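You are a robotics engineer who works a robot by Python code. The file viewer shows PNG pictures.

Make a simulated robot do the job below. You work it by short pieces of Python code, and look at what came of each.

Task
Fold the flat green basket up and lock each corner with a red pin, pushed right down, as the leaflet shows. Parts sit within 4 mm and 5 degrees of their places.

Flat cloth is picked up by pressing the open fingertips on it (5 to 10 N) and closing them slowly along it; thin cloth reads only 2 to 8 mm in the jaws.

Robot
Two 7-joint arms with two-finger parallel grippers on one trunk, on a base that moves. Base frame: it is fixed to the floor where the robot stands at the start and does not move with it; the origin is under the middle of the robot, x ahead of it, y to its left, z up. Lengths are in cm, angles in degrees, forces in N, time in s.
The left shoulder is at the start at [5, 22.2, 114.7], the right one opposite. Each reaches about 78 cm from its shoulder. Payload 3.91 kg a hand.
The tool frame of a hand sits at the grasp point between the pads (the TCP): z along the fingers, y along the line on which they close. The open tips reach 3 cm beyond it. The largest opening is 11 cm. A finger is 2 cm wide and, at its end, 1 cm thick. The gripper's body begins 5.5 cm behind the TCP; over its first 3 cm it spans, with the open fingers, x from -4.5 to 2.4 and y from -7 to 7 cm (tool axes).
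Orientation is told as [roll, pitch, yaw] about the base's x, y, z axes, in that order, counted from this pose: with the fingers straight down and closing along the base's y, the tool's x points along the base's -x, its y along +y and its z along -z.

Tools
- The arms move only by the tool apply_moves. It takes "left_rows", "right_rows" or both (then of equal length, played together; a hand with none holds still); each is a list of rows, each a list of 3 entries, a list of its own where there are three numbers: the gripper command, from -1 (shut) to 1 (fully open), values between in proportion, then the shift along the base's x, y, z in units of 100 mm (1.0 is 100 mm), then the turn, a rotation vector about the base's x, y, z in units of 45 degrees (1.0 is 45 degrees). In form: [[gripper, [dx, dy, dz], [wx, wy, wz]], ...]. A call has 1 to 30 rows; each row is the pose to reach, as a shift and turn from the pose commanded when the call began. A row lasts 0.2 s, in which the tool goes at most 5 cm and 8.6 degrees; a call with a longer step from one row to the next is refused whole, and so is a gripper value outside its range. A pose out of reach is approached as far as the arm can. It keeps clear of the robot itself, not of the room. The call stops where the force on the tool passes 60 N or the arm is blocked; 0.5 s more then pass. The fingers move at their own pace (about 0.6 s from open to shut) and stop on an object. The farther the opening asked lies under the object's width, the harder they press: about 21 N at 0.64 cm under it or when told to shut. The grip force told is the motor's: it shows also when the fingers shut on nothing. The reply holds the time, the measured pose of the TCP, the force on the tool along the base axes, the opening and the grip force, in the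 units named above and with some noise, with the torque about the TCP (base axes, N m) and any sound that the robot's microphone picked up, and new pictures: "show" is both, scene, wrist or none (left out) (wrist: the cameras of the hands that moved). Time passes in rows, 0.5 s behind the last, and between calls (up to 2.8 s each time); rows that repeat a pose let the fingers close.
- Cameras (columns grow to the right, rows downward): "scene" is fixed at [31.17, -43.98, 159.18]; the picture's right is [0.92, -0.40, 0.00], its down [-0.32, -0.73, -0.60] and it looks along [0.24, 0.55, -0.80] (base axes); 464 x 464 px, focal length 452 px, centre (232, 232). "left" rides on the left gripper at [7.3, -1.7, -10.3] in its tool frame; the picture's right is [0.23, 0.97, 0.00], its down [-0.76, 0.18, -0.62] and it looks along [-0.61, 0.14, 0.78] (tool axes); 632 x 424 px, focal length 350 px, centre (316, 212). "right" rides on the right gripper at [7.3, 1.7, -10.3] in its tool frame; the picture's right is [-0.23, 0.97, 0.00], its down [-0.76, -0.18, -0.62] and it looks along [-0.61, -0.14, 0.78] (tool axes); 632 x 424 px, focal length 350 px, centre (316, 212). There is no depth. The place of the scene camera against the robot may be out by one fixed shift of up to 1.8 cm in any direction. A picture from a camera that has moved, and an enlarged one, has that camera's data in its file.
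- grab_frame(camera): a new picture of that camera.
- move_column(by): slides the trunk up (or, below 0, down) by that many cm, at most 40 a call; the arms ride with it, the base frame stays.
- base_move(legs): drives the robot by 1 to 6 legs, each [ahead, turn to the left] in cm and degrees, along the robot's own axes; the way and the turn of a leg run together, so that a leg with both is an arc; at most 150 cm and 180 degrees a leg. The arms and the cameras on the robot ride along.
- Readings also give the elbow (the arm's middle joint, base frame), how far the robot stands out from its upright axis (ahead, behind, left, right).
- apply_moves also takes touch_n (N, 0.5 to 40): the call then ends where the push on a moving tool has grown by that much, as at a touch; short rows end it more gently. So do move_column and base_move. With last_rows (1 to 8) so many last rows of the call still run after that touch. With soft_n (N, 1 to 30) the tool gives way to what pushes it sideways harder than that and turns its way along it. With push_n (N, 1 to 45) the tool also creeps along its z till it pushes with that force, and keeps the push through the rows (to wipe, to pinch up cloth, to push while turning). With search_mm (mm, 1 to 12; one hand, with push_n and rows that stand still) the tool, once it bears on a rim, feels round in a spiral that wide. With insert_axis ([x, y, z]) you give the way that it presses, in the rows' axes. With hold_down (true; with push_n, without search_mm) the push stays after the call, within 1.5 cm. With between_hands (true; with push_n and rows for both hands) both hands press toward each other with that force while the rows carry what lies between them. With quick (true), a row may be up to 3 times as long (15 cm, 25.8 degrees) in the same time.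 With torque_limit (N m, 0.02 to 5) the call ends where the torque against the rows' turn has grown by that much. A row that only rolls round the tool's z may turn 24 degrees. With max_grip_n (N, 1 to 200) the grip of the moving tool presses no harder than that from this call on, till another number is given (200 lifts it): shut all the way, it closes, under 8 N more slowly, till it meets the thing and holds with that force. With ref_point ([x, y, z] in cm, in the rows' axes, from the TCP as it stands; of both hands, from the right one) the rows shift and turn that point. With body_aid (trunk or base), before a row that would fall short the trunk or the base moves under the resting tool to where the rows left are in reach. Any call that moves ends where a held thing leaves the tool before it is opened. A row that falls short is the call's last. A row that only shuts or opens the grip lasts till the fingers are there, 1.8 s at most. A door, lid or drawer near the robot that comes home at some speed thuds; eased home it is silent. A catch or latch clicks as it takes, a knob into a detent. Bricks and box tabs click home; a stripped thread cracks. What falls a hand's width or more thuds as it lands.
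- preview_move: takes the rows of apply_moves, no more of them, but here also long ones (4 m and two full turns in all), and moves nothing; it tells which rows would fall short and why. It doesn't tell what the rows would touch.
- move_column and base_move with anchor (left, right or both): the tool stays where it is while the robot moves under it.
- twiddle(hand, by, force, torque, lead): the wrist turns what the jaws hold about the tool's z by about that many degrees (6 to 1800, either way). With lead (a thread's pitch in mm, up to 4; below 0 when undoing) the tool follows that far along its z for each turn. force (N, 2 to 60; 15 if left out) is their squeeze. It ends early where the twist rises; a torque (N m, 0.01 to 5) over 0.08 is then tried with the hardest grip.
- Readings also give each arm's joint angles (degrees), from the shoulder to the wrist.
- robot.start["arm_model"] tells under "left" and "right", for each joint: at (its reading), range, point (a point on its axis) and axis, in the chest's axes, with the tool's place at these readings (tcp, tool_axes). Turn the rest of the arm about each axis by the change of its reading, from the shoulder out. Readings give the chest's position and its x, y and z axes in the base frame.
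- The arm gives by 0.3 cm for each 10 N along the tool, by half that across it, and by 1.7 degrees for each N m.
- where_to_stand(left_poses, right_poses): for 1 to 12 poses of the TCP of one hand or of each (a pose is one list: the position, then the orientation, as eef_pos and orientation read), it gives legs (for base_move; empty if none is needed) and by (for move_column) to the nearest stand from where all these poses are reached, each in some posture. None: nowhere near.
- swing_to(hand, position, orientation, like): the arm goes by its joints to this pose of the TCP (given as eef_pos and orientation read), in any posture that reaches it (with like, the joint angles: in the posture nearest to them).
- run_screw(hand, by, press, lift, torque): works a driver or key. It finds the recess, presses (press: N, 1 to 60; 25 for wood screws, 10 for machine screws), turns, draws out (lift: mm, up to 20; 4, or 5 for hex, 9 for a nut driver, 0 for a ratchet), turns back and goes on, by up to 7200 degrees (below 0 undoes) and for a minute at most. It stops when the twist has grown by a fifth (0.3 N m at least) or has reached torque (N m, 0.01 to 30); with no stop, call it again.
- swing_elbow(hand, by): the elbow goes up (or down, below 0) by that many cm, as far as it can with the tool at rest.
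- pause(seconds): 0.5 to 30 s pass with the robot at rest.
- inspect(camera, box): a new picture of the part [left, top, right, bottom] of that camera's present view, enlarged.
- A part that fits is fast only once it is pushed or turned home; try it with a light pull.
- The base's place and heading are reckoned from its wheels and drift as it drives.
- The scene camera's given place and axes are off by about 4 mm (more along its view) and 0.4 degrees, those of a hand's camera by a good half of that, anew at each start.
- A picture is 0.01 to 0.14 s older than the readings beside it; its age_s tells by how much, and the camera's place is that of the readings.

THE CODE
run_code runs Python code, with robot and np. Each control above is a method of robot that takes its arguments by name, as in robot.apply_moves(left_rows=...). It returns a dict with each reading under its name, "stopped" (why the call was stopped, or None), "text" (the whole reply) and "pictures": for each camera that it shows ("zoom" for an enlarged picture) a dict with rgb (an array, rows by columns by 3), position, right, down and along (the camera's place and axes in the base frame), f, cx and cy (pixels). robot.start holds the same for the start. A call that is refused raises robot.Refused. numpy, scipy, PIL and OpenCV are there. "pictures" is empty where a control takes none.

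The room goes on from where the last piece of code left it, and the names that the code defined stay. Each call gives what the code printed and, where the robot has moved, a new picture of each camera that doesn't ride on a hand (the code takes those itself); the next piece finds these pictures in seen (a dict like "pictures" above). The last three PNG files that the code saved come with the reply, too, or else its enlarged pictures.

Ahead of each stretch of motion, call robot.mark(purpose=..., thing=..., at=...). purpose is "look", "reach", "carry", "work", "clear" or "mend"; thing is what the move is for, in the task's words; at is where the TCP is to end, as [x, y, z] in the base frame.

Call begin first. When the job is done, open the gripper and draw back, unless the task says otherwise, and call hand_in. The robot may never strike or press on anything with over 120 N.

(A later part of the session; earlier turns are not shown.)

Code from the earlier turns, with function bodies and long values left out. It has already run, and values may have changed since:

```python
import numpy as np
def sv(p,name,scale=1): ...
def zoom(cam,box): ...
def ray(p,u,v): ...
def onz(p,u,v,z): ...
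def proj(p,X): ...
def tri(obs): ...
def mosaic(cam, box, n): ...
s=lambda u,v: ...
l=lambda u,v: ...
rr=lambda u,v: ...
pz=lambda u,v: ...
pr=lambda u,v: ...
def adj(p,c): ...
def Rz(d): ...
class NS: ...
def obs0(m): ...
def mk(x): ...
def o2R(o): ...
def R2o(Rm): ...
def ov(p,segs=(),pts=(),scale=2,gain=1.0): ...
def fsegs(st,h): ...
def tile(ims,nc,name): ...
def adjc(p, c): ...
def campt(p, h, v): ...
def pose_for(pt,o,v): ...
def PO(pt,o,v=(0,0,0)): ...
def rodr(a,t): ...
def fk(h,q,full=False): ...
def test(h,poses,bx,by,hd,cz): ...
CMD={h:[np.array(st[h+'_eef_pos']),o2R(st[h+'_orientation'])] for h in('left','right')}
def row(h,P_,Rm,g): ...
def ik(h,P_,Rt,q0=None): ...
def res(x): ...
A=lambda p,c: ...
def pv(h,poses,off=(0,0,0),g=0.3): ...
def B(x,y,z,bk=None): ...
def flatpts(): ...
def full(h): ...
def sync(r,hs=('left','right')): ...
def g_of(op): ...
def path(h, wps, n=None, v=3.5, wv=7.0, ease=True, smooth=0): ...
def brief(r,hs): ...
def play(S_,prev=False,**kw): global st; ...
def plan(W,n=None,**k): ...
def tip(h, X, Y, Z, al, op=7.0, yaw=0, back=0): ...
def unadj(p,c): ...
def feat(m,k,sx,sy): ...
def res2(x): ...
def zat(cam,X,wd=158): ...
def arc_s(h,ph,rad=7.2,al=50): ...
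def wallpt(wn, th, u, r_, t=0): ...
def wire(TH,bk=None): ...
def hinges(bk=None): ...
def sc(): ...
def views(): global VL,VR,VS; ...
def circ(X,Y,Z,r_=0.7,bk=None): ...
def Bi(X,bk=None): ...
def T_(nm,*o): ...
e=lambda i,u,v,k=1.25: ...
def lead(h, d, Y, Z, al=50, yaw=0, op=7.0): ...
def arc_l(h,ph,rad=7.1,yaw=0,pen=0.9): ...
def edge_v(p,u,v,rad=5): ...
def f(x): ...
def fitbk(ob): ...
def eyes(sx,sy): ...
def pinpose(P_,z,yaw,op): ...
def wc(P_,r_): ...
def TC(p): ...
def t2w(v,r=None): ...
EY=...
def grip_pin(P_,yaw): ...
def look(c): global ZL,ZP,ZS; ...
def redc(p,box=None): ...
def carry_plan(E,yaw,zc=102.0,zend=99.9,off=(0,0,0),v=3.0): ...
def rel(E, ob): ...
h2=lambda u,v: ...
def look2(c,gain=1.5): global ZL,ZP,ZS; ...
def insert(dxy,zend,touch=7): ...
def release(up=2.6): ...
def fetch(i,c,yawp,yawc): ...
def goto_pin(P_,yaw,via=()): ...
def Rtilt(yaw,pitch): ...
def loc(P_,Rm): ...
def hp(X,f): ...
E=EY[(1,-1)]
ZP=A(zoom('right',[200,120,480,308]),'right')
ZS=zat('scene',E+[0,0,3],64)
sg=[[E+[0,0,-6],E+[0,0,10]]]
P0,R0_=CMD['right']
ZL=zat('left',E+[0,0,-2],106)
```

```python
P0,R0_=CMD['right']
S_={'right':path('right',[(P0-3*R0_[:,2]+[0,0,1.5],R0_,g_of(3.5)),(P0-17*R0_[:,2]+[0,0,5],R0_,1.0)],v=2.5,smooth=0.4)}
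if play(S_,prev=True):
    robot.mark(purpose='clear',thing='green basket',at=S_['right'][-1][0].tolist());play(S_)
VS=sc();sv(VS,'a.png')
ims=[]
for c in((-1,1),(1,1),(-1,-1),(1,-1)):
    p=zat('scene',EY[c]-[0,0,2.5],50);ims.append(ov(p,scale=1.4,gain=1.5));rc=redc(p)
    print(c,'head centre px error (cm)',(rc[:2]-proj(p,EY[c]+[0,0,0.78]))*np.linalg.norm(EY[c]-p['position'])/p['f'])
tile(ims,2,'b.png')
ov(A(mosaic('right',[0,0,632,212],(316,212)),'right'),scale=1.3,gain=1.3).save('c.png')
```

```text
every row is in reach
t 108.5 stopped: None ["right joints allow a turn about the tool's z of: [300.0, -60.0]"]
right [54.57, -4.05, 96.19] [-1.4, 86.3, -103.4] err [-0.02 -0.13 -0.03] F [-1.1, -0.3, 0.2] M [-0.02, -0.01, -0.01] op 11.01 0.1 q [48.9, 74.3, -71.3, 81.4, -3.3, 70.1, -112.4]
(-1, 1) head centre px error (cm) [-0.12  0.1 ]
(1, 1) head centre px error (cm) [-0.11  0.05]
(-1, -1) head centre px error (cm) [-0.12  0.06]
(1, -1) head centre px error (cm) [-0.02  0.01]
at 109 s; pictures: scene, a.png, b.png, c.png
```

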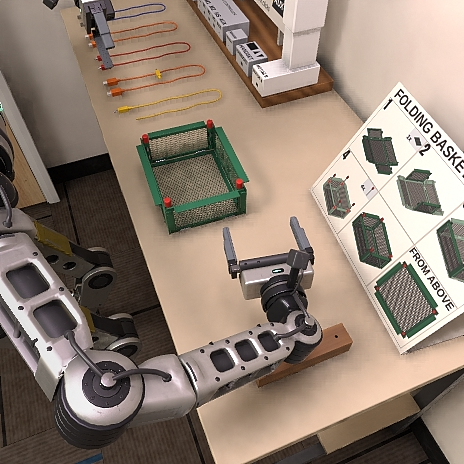

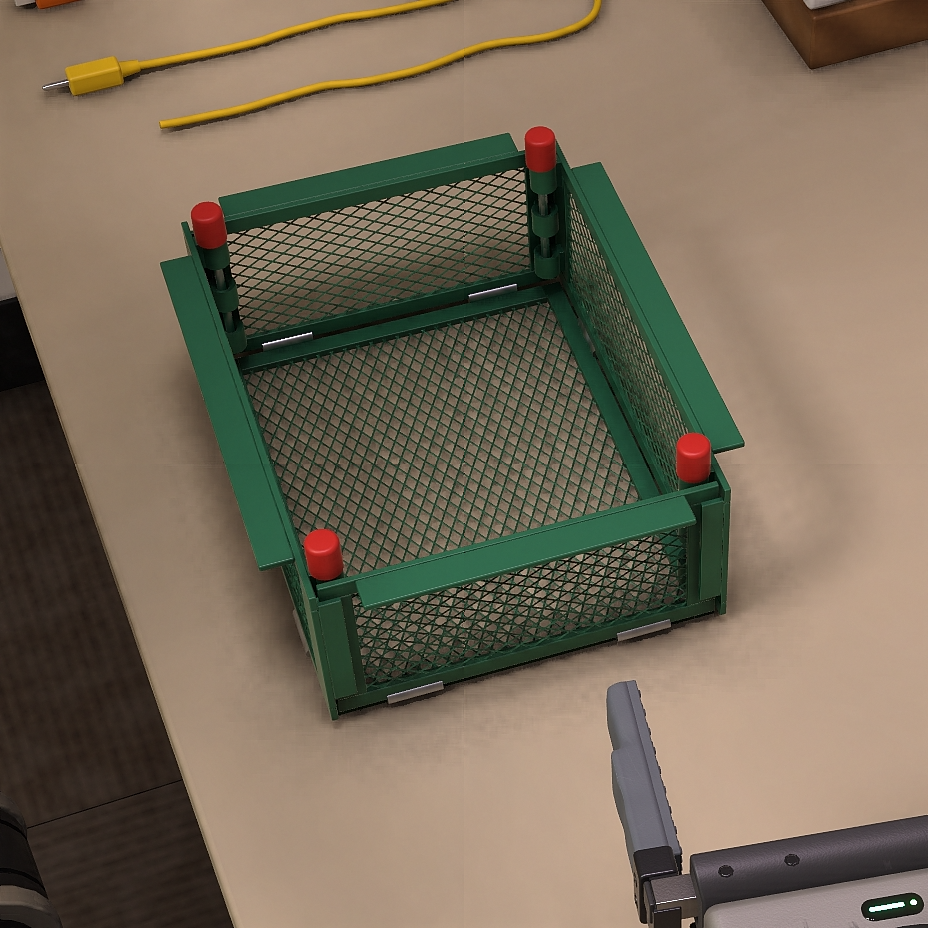

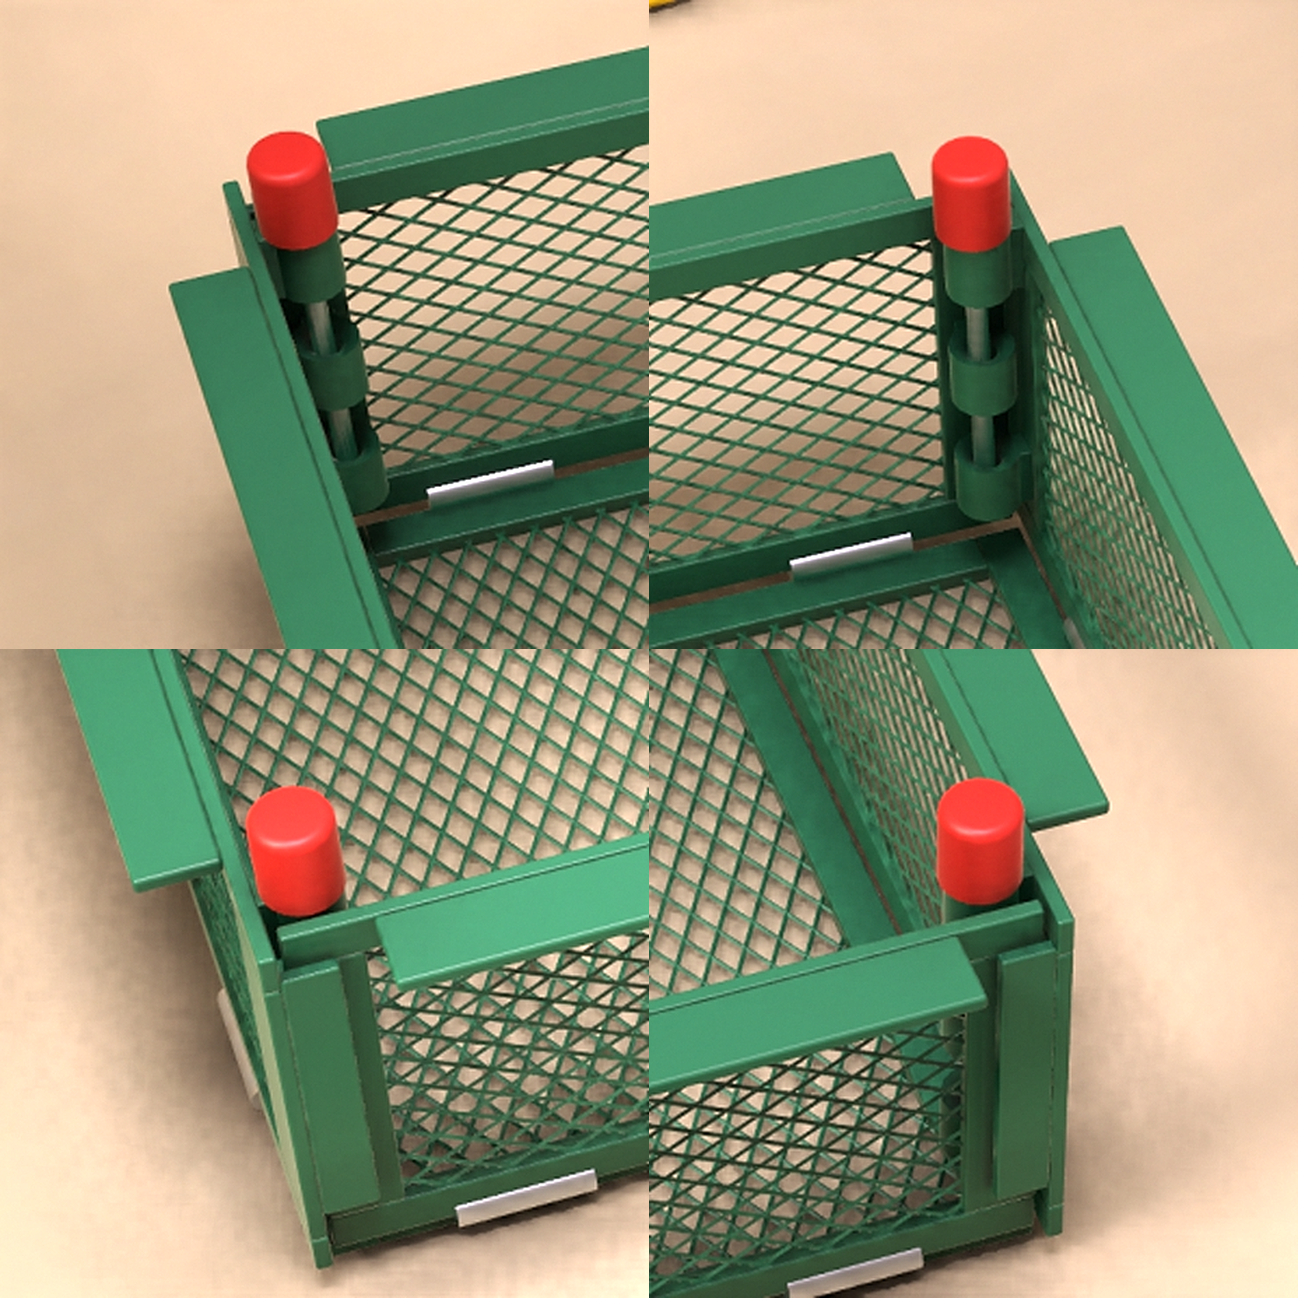

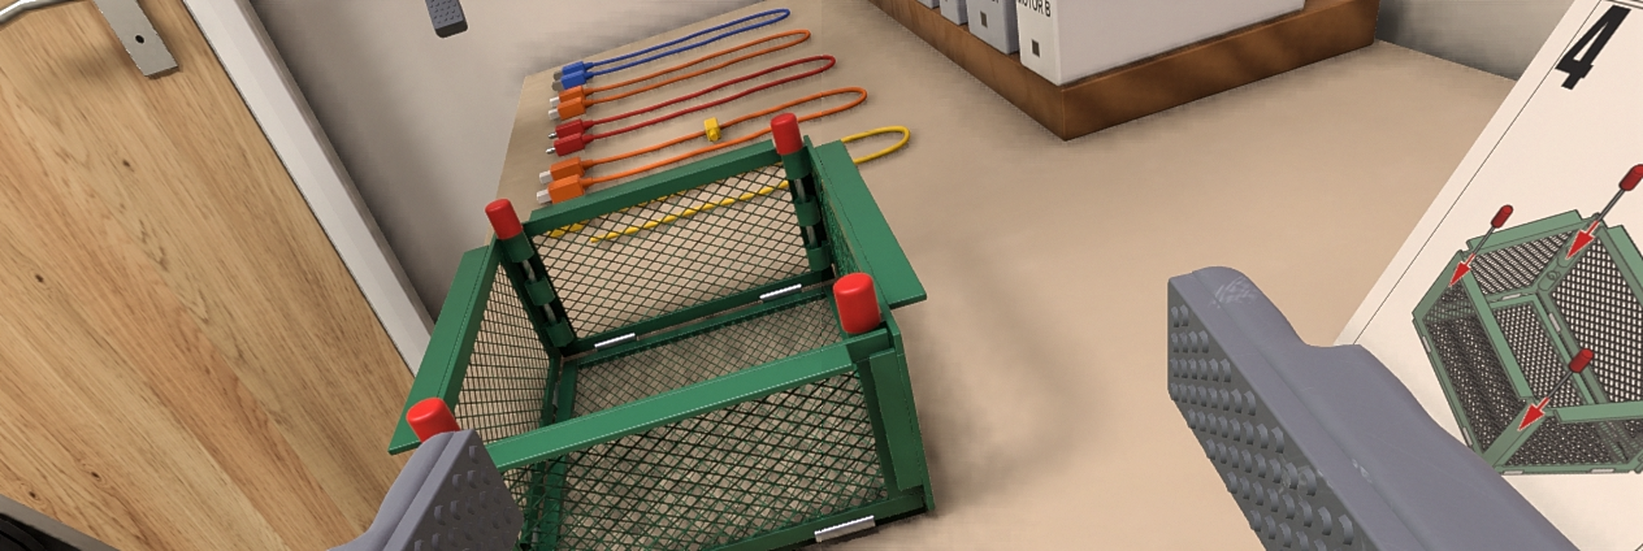

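Request:
hand_in()

```text
Handed in.
```

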